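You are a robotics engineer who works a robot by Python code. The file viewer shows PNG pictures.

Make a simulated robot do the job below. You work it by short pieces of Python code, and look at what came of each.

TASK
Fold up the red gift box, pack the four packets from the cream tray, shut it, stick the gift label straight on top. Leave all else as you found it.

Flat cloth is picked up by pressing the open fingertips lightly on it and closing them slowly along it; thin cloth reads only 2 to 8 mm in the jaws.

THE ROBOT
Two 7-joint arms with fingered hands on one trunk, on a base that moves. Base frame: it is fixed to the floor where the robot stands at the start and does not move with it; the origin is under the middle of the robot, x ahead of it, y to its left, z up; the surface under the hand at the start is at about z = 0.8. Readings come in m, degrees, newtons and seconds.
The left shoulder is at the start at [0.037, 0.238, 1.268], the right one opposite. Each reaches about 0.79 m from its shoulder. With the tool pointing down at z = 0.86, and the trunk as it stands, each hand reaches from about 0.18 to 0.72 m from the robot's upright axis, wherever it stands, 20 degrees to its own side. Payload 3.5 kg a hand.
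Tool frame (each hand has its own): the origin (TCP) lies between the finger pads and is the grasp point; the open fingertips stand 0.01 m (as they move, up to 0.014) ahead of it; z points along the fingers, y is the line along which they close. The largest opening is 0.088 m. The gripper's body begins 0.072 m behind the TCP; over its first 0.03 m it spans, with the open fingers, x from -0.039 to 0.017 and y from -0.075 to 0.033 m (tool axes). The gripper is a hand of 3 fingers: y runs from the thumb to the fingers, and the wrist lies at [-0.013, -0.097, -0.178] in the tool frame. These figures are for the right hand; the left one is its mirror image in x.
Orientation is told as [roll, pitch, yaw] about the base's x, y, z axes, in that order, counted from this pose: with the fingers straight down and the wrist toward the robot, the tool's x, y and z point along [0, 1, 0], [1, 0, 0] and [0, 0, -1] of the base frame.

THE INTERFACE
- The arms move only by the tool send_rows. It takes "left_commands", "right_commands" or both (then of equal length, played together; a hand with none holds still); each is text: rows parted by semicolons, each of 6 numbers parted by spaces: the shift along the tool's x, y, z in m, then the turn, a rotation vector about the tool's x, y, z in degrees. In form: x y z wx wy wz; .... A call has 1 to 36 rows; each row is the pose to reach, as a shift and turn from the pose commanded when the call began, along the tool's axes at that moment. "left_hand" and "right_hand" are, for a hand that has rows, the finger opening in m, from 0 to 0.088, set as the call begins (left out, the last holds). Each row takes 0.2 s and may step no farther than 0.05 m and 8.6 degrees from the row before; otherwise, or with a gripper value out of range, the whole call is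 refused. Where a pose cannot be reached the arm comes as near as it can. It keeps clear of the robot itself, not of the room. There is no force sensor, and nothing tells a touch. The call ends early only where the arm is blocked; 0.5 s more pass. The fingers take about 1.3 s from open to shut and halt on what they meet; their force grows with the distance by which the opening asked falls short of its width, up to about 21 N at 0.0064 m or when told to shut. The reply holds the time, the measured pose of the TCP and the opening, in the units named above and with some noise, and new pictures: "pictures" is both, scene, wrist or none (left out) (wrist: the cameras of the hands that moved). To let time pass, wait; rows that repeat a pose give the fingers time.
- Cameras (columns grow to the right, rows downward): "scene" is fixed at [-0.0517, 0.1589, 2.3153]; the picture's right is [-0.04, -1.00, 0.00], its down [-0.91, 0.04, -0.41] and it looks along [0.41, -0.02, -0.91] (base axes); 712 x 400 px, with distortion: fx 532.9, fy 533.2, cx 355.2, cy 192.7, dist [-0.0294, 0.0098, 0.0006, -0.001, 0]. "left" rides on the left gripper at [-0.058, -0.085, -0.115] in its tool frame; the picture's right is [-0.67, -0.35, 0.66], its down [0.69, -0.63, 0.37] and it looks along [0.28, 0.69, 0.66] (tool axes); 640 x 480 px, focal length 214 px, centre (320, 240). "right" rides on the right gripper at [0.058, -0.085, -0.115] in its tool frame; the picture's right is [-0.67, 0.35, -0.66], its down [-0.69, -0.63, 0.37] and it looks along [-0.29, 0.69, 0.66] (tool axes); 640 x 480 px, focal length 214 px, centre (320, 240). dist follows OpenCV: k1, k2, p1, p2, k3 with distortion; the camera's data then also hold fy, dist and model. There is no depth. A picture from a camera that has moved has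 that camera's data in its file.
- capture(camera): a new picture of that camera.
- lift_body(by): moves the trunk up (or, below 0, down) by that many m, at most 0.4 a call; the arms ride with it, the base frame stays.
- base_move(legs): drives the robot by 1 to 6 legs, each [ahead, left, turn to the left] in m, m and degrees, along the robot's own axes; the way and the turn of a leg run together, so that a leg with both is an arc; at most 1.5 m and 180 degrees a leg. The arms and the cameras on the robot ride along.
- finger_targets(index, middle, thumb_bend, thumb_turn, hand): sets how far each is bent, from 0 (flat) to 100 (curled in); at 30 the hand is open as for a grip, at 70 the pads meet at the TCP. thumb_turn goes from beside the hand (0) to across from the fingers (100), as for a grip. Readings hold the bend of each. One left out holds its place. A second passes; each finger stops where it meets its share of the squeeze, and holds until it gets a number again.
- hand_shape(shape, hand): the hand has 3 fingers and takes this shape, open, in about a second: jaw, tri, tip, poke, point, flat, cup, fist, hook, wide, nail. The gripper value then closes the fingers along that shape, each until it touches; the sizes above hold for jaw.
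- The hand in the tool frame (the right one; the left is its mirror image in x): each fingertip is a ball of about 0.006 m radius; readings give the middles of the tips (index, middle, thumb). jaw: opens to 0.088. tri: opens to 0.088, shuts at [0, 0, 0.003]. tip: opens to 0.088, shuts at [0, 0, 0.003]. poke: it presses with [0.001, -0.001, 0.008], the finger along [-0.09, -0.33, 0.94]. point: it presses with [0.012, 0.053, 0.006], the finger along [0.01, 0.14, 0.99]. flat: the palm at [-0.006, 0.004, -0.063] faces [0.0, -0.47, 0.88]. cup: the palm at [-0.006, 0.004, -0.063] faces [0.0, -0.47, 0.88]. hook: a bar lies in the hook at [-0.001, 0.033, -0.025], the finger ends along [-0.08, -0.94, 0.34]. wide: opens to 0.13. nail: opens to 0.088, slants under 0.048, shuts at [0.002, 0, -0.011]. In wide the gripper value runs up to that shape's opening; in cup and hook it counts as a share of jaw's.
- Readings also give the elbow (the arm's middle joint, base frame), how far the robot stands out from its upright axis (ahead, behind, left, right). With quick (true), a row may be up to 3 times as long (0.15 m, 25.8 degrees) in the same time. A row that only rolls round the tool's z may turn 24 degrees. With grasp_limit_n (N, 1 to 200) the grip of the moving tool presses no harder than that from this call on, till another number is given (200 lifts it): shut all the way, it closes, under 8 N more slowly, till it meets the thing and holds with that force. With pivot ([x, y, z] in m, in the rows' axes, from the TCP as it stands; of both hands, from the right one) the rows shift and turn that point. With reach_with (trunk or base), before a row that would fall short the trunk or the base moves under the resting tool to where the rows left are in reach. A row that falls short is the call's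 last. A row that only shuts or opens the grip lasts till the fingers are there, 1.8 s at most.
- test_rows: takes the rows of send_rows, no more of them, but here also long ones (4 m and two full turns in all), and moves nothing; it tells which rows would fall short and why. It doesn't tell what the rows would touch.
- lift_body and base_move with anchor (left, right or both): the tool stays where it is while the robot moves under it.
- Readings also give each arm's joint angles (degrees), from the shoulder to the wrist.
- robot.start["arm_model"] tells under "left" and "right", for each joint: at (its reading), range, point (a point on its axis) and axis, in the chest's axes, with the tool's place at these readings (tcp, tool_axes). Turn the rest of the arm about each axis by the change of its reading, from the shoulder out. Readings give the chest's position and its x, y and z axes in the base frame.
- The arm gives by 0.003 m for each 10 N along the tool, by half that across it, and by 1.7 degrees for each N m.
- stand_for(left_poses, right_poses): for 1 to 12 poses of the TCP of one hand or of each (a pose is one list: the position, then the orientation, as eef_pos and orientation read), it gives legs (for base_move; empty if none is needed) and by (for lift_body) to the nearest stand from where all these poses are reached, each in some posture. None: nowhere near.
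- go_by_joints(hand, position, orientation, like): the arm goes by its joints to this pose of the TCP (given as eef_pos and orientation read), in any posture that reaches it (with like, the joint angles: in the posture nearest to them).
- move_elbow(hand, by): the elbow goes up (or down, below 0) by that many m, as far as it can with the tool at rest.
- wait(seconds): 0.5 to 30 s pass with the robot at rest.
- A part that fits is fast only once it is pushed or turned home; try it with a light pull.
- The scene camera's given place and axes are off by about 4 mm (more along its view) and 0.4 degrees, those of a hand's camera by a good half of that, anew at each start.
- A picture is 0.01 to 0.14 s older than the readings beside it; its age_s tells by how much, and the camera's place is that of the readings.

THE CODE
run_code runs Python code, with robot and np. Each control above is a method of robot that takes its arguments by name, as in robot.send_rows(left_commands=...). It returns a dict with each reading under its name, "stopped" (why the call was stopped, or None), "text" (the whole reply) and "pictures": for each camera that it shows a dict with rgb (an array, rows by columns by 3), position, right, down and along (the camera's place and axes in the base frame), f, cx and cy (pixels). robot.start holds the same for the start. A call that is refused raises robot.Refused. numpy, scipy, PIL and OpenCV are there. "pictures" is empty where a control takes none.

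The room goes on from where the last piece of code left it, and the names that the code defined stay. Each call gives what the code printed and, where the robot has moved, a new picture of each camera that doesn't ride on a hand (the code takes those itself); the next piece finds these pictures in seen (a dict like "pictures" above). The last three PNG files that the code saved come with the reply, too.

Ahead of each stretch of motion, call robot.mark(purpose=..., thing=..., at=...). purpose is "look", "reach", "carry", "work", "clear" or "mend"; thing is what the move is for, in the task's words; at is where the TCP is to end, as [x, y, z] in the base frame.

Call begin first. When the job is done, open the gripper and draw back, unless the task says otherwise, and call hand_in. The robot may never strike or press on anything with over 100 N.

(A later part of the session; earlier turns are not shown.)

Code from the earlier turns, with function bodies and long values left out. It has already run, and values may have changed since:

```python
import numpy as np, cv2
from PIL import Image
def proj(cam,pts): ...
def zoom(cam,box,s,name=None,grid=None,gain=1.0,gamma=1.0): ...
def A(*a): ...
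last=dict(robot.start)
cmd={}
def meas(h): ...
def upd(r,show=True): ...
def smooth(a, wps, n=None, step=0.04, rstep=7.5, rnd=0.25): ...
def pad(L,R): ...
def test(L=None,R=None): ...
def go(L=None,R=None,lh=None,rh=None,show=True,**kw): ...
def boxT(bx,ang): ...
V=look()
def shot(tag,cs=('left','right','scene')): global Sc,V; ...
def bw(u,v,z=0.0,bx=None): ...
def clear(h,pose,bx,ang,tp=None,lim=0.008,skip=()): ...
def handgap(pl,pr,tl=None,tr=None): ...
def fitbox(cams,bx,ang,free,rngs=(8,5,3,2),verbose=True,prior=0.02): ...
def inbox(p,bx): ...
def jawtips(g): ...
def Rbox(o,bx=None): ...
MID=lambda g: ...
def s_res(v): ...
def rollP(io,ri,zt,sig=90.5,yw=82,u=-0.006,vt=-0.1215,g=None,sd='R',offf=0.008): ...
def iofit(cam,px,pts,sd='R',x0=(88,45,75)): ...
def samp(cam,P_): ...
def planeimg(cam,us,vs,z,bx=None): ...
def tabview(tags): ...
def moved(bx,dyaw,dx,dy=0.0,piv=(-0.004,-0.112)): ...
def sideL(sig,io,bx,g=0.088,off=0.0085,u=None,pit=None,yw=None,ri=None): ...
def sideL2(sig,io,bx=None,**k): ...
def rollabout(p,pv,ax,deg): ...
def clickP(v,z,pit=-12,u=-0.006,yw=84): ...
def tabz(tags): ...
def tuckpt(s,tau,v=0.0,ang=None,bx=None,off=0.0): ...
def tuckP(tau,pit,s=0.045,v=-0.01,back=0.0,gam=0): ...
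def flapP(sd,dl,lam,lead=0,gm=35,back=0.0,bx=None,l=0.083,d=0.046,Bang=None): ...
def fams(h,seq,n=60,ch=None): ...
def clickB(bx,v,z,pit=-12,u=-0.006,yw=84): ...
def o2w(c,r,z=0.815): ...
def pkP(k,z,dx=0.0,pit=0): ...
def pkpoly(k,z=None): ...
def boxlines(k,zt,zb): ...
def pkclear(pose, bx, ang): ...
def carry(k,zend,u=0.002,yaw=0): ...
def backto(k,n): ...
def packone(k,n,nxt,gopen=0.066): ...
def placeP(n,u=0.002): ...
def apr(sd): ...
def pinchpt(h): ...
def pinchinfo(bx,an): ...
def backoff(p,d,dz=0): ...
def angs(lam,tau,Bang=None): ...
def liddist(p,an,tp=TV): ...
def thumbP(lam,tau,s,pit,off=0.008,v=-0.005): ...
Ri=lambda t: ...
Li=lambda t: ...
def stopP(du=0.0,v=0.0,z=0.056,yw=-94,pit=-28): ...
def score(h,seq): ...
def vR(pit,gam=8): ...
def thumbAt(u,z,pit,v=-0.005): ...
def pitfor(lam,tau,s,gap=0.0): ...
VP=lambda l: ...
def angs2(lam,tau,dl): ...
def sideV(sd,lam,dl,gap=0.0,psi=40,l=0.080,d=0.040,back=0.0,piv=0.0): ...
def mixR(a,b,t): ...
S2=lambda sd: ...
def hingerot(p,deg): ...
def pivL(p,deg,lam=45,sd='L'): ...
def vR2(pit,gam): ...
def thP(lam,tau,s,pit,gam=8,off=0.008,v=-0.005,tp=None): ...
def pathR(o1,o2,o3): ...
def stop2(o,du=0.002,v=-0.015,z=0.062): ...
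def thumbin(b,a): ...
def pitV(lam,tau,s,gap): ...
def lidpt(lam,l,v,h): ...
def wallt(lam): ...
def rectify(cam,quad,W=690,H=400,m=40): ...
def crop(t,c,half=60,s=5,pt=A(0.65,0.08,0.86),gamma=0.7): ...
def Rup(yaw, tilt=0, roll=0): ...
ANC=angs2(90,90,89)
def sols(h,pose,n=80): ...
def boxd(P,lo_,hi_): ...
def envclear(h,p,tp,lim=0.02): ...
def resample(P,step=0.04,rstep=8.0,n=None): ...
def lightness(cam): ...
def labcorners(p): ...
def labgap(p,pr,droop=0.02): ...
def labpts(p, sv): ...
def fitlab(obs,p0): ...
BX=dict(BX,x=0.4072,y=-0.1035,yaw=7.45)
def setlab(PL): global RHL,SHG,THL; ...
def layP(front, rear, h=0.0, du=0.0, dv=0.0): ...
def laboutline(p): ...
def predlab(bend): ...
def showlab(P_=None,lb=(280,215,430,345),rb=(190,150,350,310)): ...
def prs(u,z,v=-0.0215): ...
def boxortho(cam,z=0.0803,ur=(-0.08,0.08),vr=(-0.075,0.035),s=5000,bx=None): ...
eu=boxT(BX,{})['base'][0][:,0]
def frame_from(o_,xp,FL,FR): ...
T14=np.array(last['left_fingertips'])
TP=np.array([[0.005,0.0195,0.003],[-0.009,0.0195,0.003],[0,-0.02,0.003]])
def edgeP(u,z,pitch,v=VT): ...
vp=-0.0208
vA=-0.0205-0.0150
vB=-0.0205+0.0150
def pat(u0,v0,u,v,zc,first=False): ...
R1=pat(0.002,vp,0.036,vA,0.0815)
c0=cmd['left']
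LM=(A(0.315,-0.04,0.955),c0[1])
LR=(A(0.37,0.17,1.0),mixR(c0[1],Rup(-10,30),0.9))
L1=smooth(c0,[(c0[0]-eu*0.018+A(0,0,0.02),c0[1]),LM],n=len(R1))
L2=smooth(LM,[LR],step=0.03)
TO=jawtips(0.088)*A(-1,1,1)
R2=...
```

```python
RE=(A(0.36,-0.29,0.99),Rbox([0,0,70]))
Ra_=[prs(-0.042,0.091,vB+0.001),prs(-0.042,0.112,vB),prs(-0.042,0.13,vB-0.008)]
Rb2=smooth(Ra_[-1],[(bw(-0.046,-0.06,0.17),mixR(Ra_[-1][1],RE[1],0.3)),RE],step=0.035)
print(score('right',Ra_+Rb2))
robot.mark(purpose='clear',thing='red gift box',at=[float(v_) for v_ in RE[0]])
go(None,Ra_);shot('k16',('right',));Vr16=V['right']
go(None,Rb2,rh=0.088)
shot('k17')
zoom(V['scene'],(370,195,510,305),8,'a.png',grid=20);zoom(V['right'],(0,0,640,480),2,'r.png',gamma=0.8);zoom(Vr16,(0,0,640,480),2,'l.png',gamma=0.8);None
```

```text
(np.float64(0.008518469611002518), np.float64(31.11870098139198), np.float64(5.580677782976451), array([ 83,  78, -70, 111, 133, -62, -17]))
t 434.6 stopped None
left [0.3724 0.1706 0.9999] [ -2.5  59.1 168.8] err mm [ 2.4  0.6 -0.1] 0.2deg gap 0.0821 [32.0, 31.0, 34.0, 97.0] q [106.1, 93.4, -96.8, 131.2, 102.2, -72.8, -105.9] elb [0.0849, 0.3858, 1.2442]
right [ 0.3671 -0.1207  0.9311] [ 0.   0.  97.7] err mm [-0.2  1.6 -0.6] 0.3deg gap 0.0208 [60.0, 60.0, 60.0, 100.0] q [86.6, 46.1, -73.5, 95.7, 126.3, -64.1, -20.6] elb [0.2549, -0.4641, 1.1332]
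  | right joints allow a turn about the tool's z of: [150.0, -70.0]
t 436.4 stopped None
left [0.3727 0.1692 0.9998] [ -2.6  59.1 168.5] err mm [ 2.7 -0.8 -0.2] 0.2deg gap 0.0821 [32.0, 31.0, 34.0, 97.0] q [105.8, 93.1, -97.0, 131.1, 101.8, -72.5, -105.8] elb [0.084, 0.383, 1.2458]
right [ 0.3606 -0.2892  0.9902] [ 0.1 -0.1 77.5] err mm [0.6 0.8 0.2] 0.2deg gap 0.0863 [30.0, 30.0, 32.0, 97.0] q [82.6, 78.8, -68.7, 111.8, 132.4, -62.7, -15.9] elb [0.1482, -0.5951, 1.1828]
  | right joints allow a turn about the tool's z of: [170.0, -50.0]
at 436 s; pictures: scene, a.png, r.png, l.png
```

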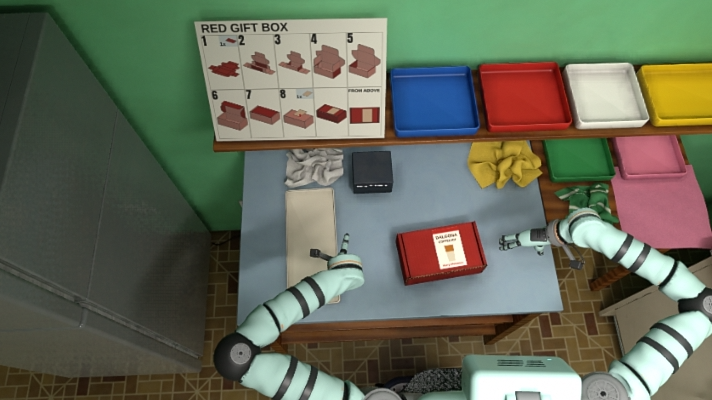

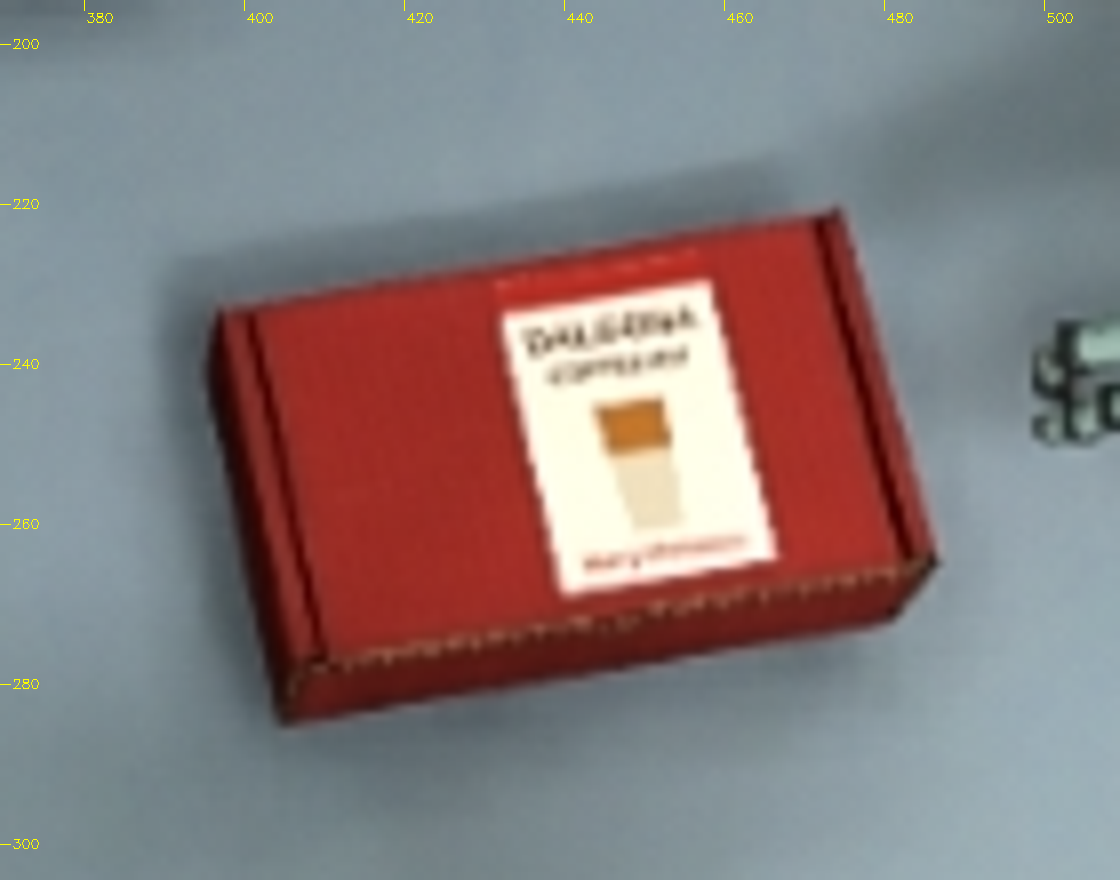

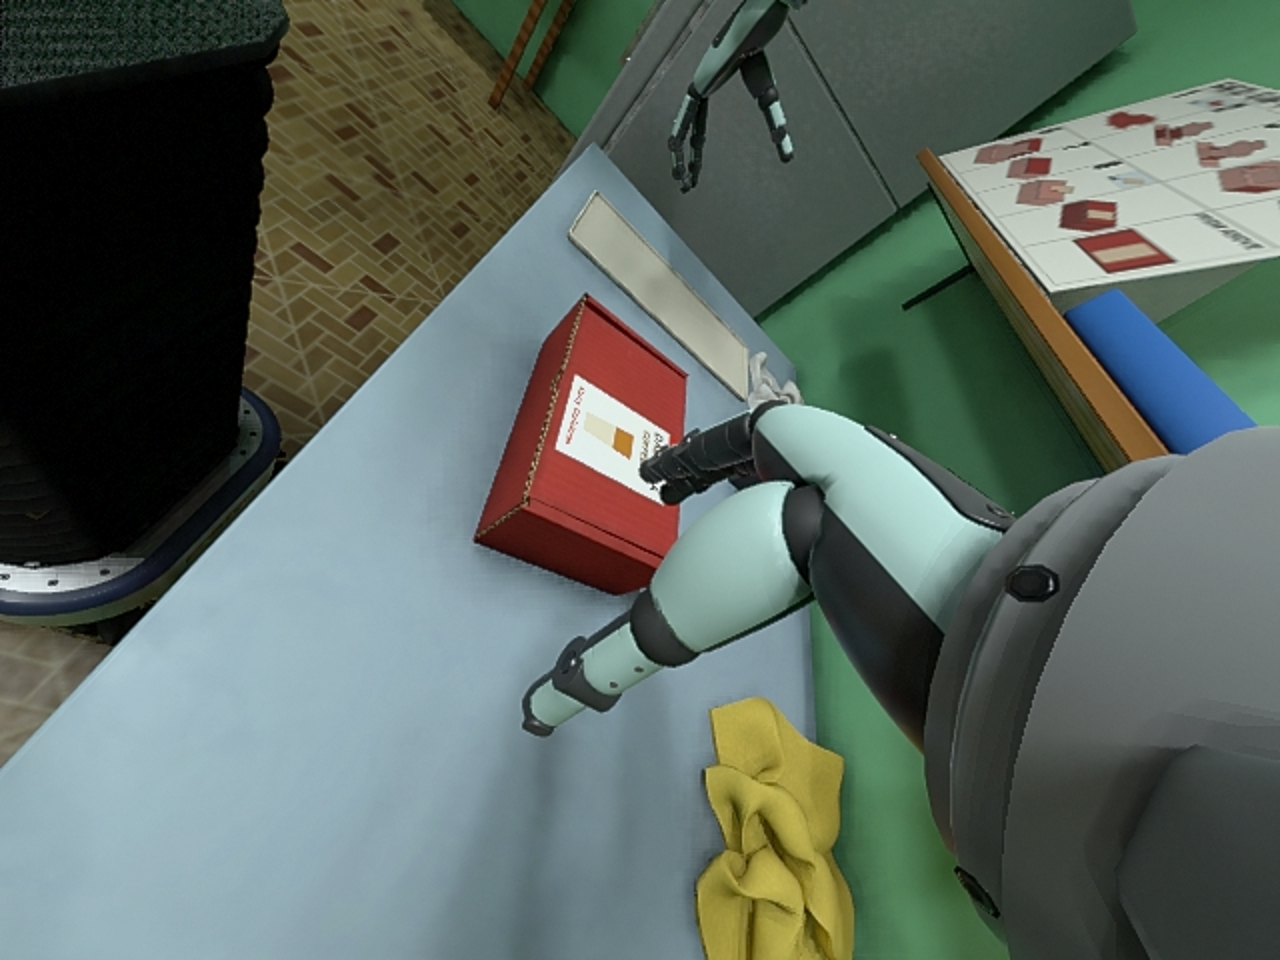

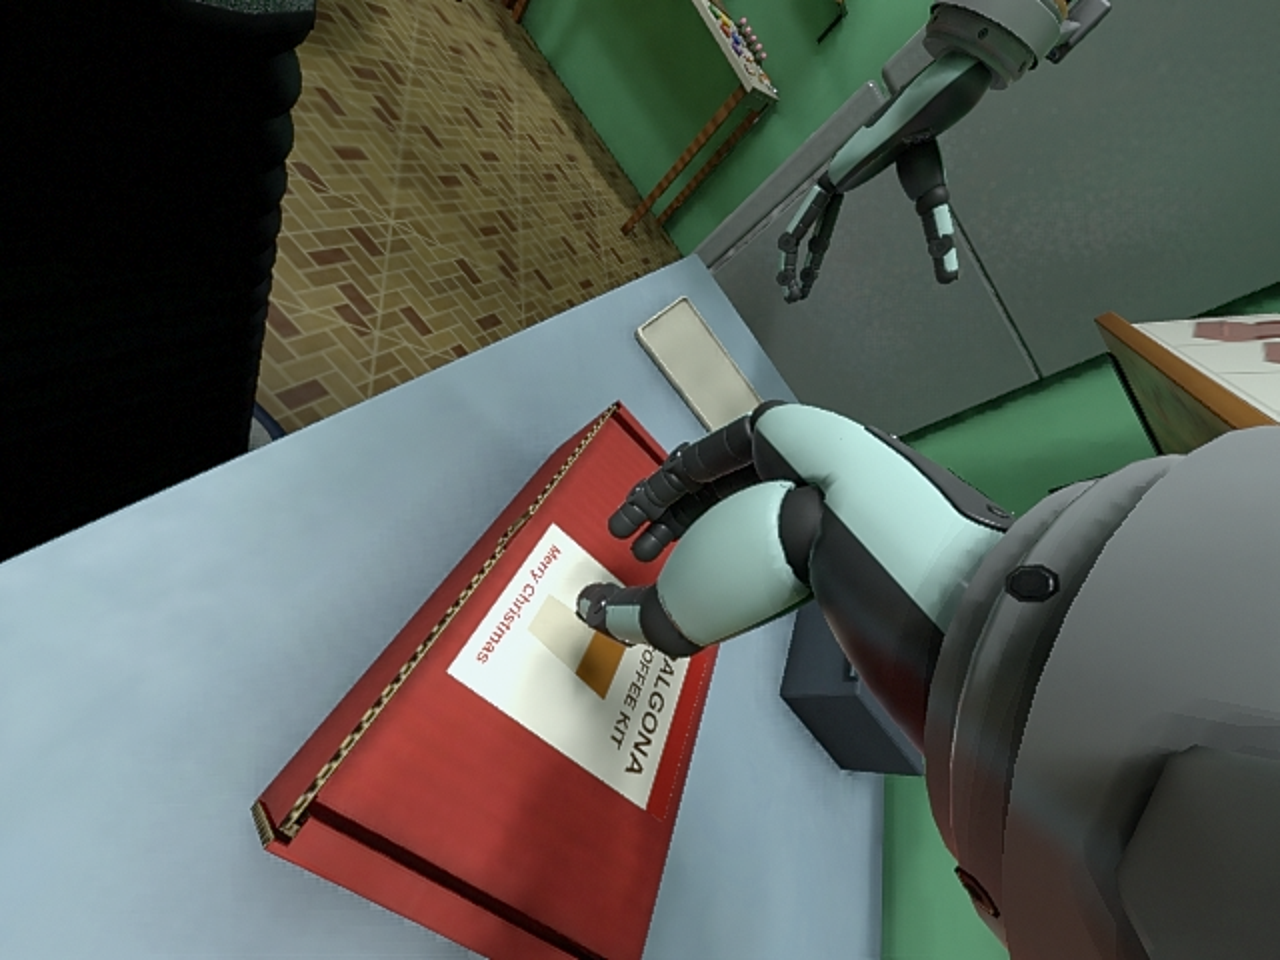

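```python
upd(robot.wait(seconds=3),False)
shot('k18')
bc,_=fitbox([V['scene']],BX,ANC,['x','y','yaw'],rngs=(3,2,1.5))
br,_=fitbox([V['right']],BX,ANC,['x','y','yaw'],rngs=(3,2,1.5))
i1=boxortho(V['scene'],0.078,(-0.085,0.085),(-0.13,0.13),4000,bc);i2=boxortho(V['right'],0.078,(-0.085,0.085),(-0.13,0.13),4000,br)
Image.fromarray(np.vstack([i1,i2])).save('a.png')
# label outline from its white part in the scene camera
us=np.arange(0.085,-0.085,-1/4000);vs=np.arange(0.13,-0.13,-1/4000);U_,V_=np.meshgrid(us,vs,indexing='ij');Rb_,t_=boxT(bc,{})['base']
uv=proj(V['scene'],np.stack([U_,V_,np.full_like(U_,0.078)],-1)@Rb_.T+t_).astype(np.float32);g_=cv2.remap(V['scene']['rgb'],uv[...,0],uv[...,1],cv2.INTER_CUBIC)[...,1].astype(float)
mk=((g_>150)&(abs(U_)<0.064)&(abs(V_)<0.1)).astype(np.uint8);cs_=max(cv2.findContours(mk,cv2.RETR_EXTERNAL,cv2.CHAIN_APPROX_NONE)[0],key=cv2.contourArea);fill=cv2.drawContours(np.zeros_like(mk),[cs_],0,1,-1)>0
rows_=[i for i in range(len(us)) if -0.05<us[i]<0.04];cen=[vs[fill[i]].mean() for i in rows_];k_,c_=np.polyfit(us[rows_],cen,1)
print('label skew %.2f deg, centre v %.4f, near edge u %.4f, stripe u %.4f'%(np.degrees(np.arctan(k_)),c_,U_[fill].min(),U_[fill].max()))
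s0=robot.start['pictures']['scene']
Image.fromarray(np.vstack([zoom(s0,(180,0,712,345),2.2),zoom(V['scene'],(180,0,712,345),2.2)])).save('l.png')
```

```text
fit {'x': 0.4048, 'y': -0.1026, 'z': 0.8017, 'yaw': 7.1} {'B': 89.5, 'lid': 90.5, 'F': 89.1, 'eBR': 90.0, 'eFR': 90.0, 'eBL': 90.0, 'eFL': 90.0, 'SR': 90.0, 'spR': 90.0, 'IR': 90.0, 'SL': 90.0, 'spL': 90.0, 'IL': 90.0, 'tuck': 90.0, 'dL': 89.0, 'dR': 89.0} n [225] med 0.18
fit {'x': 0.4061, 'y': -0.1023, 'z': 0.8017, 'yaw': 7.0} {'B': 89.5, 'lid': 90.5, 'F': 89.1, 'eBR': 90.0, 'eFR': 90.0, 'eBL': 90.0, 'eFL': 90.0, 'SR': 90.0, 'spR': 90.0, 'IR': 90.0, 'SL': 90.0, 'spL': 90.0, 'IL': 90.0, 'tuck': 90.0, 'dL': 89.0, 'dR': 89.0} n [186] med 0.23
label skew -0.58 deg, centre v -0.0209, near edge u -0.0563, stripe u 0.0485
at 439 s; pictures: scene, a.png, l.png
```

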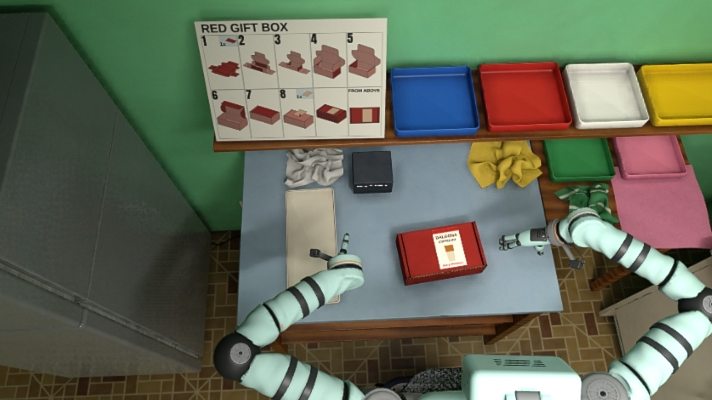

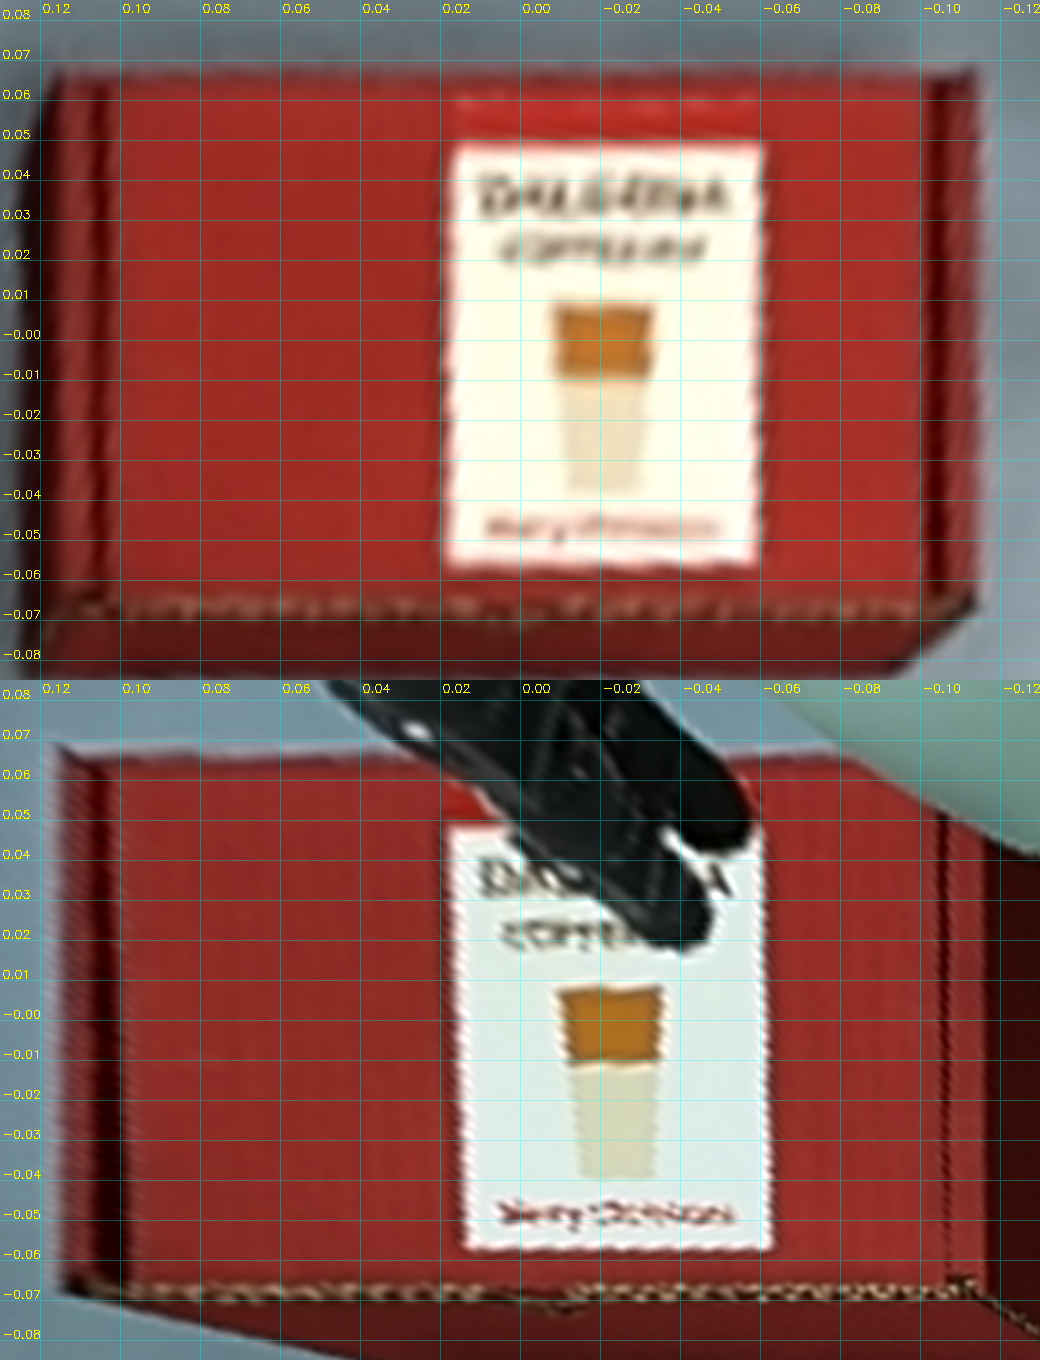

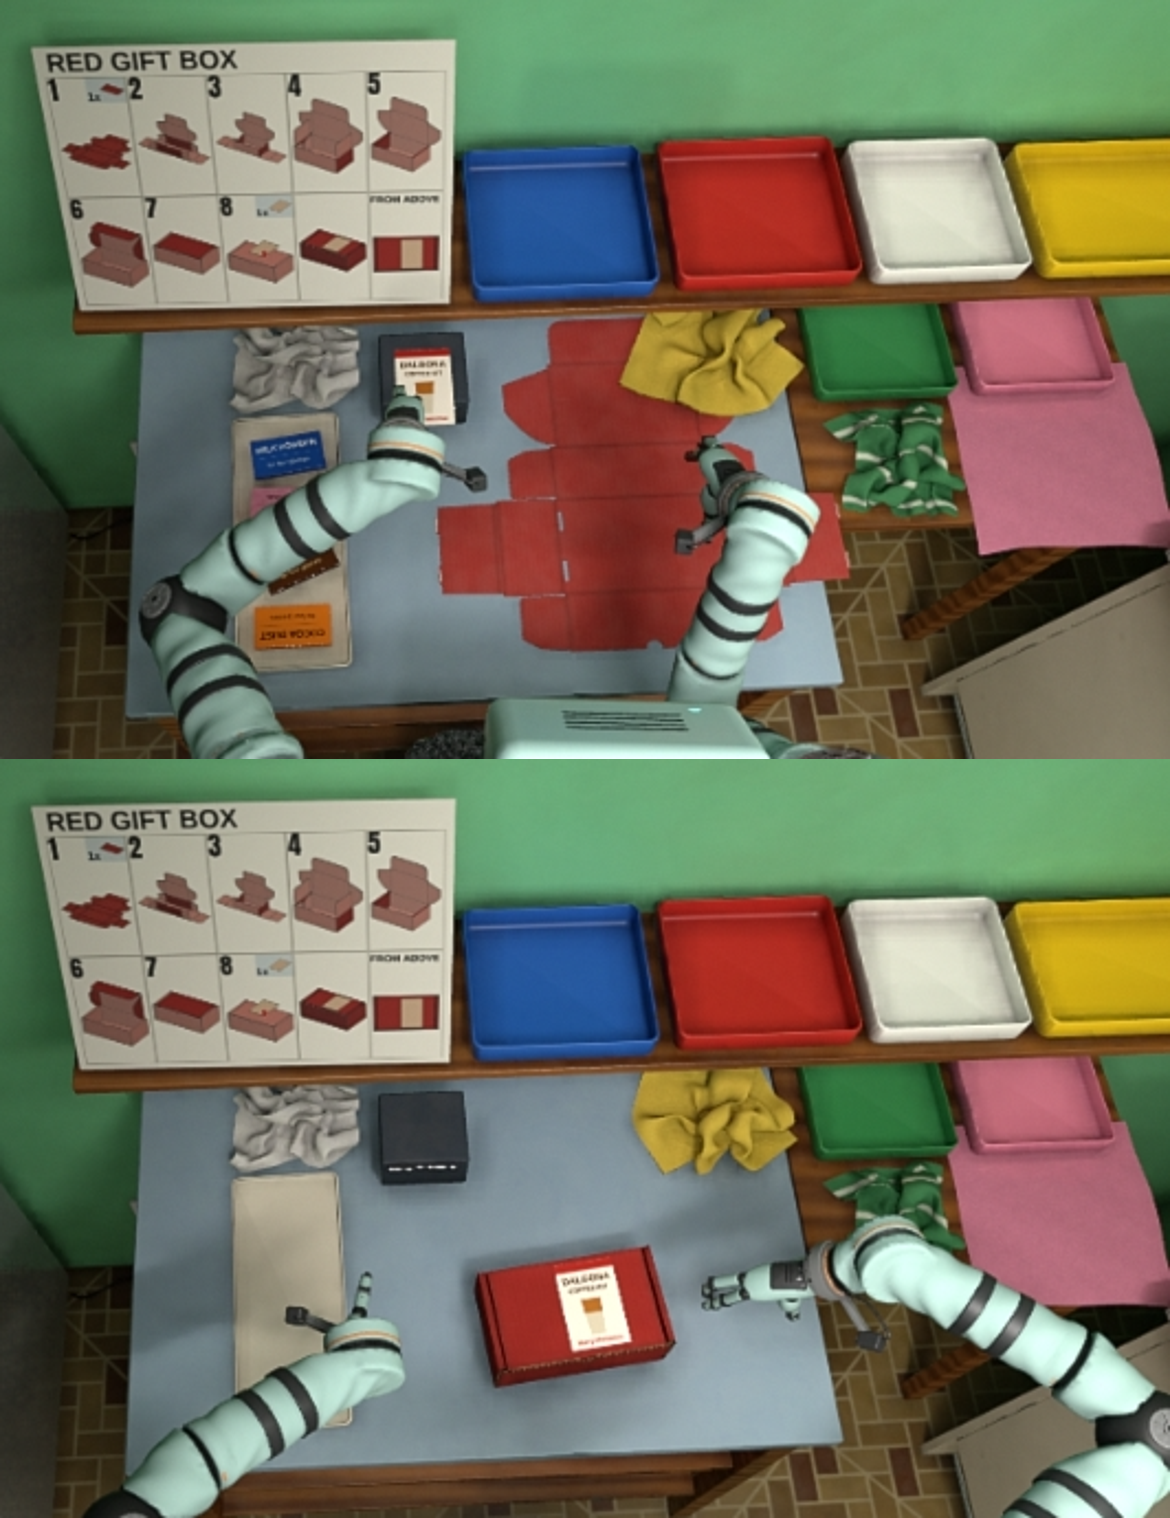

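Request:
hand_in()

```text
Handed in.
```

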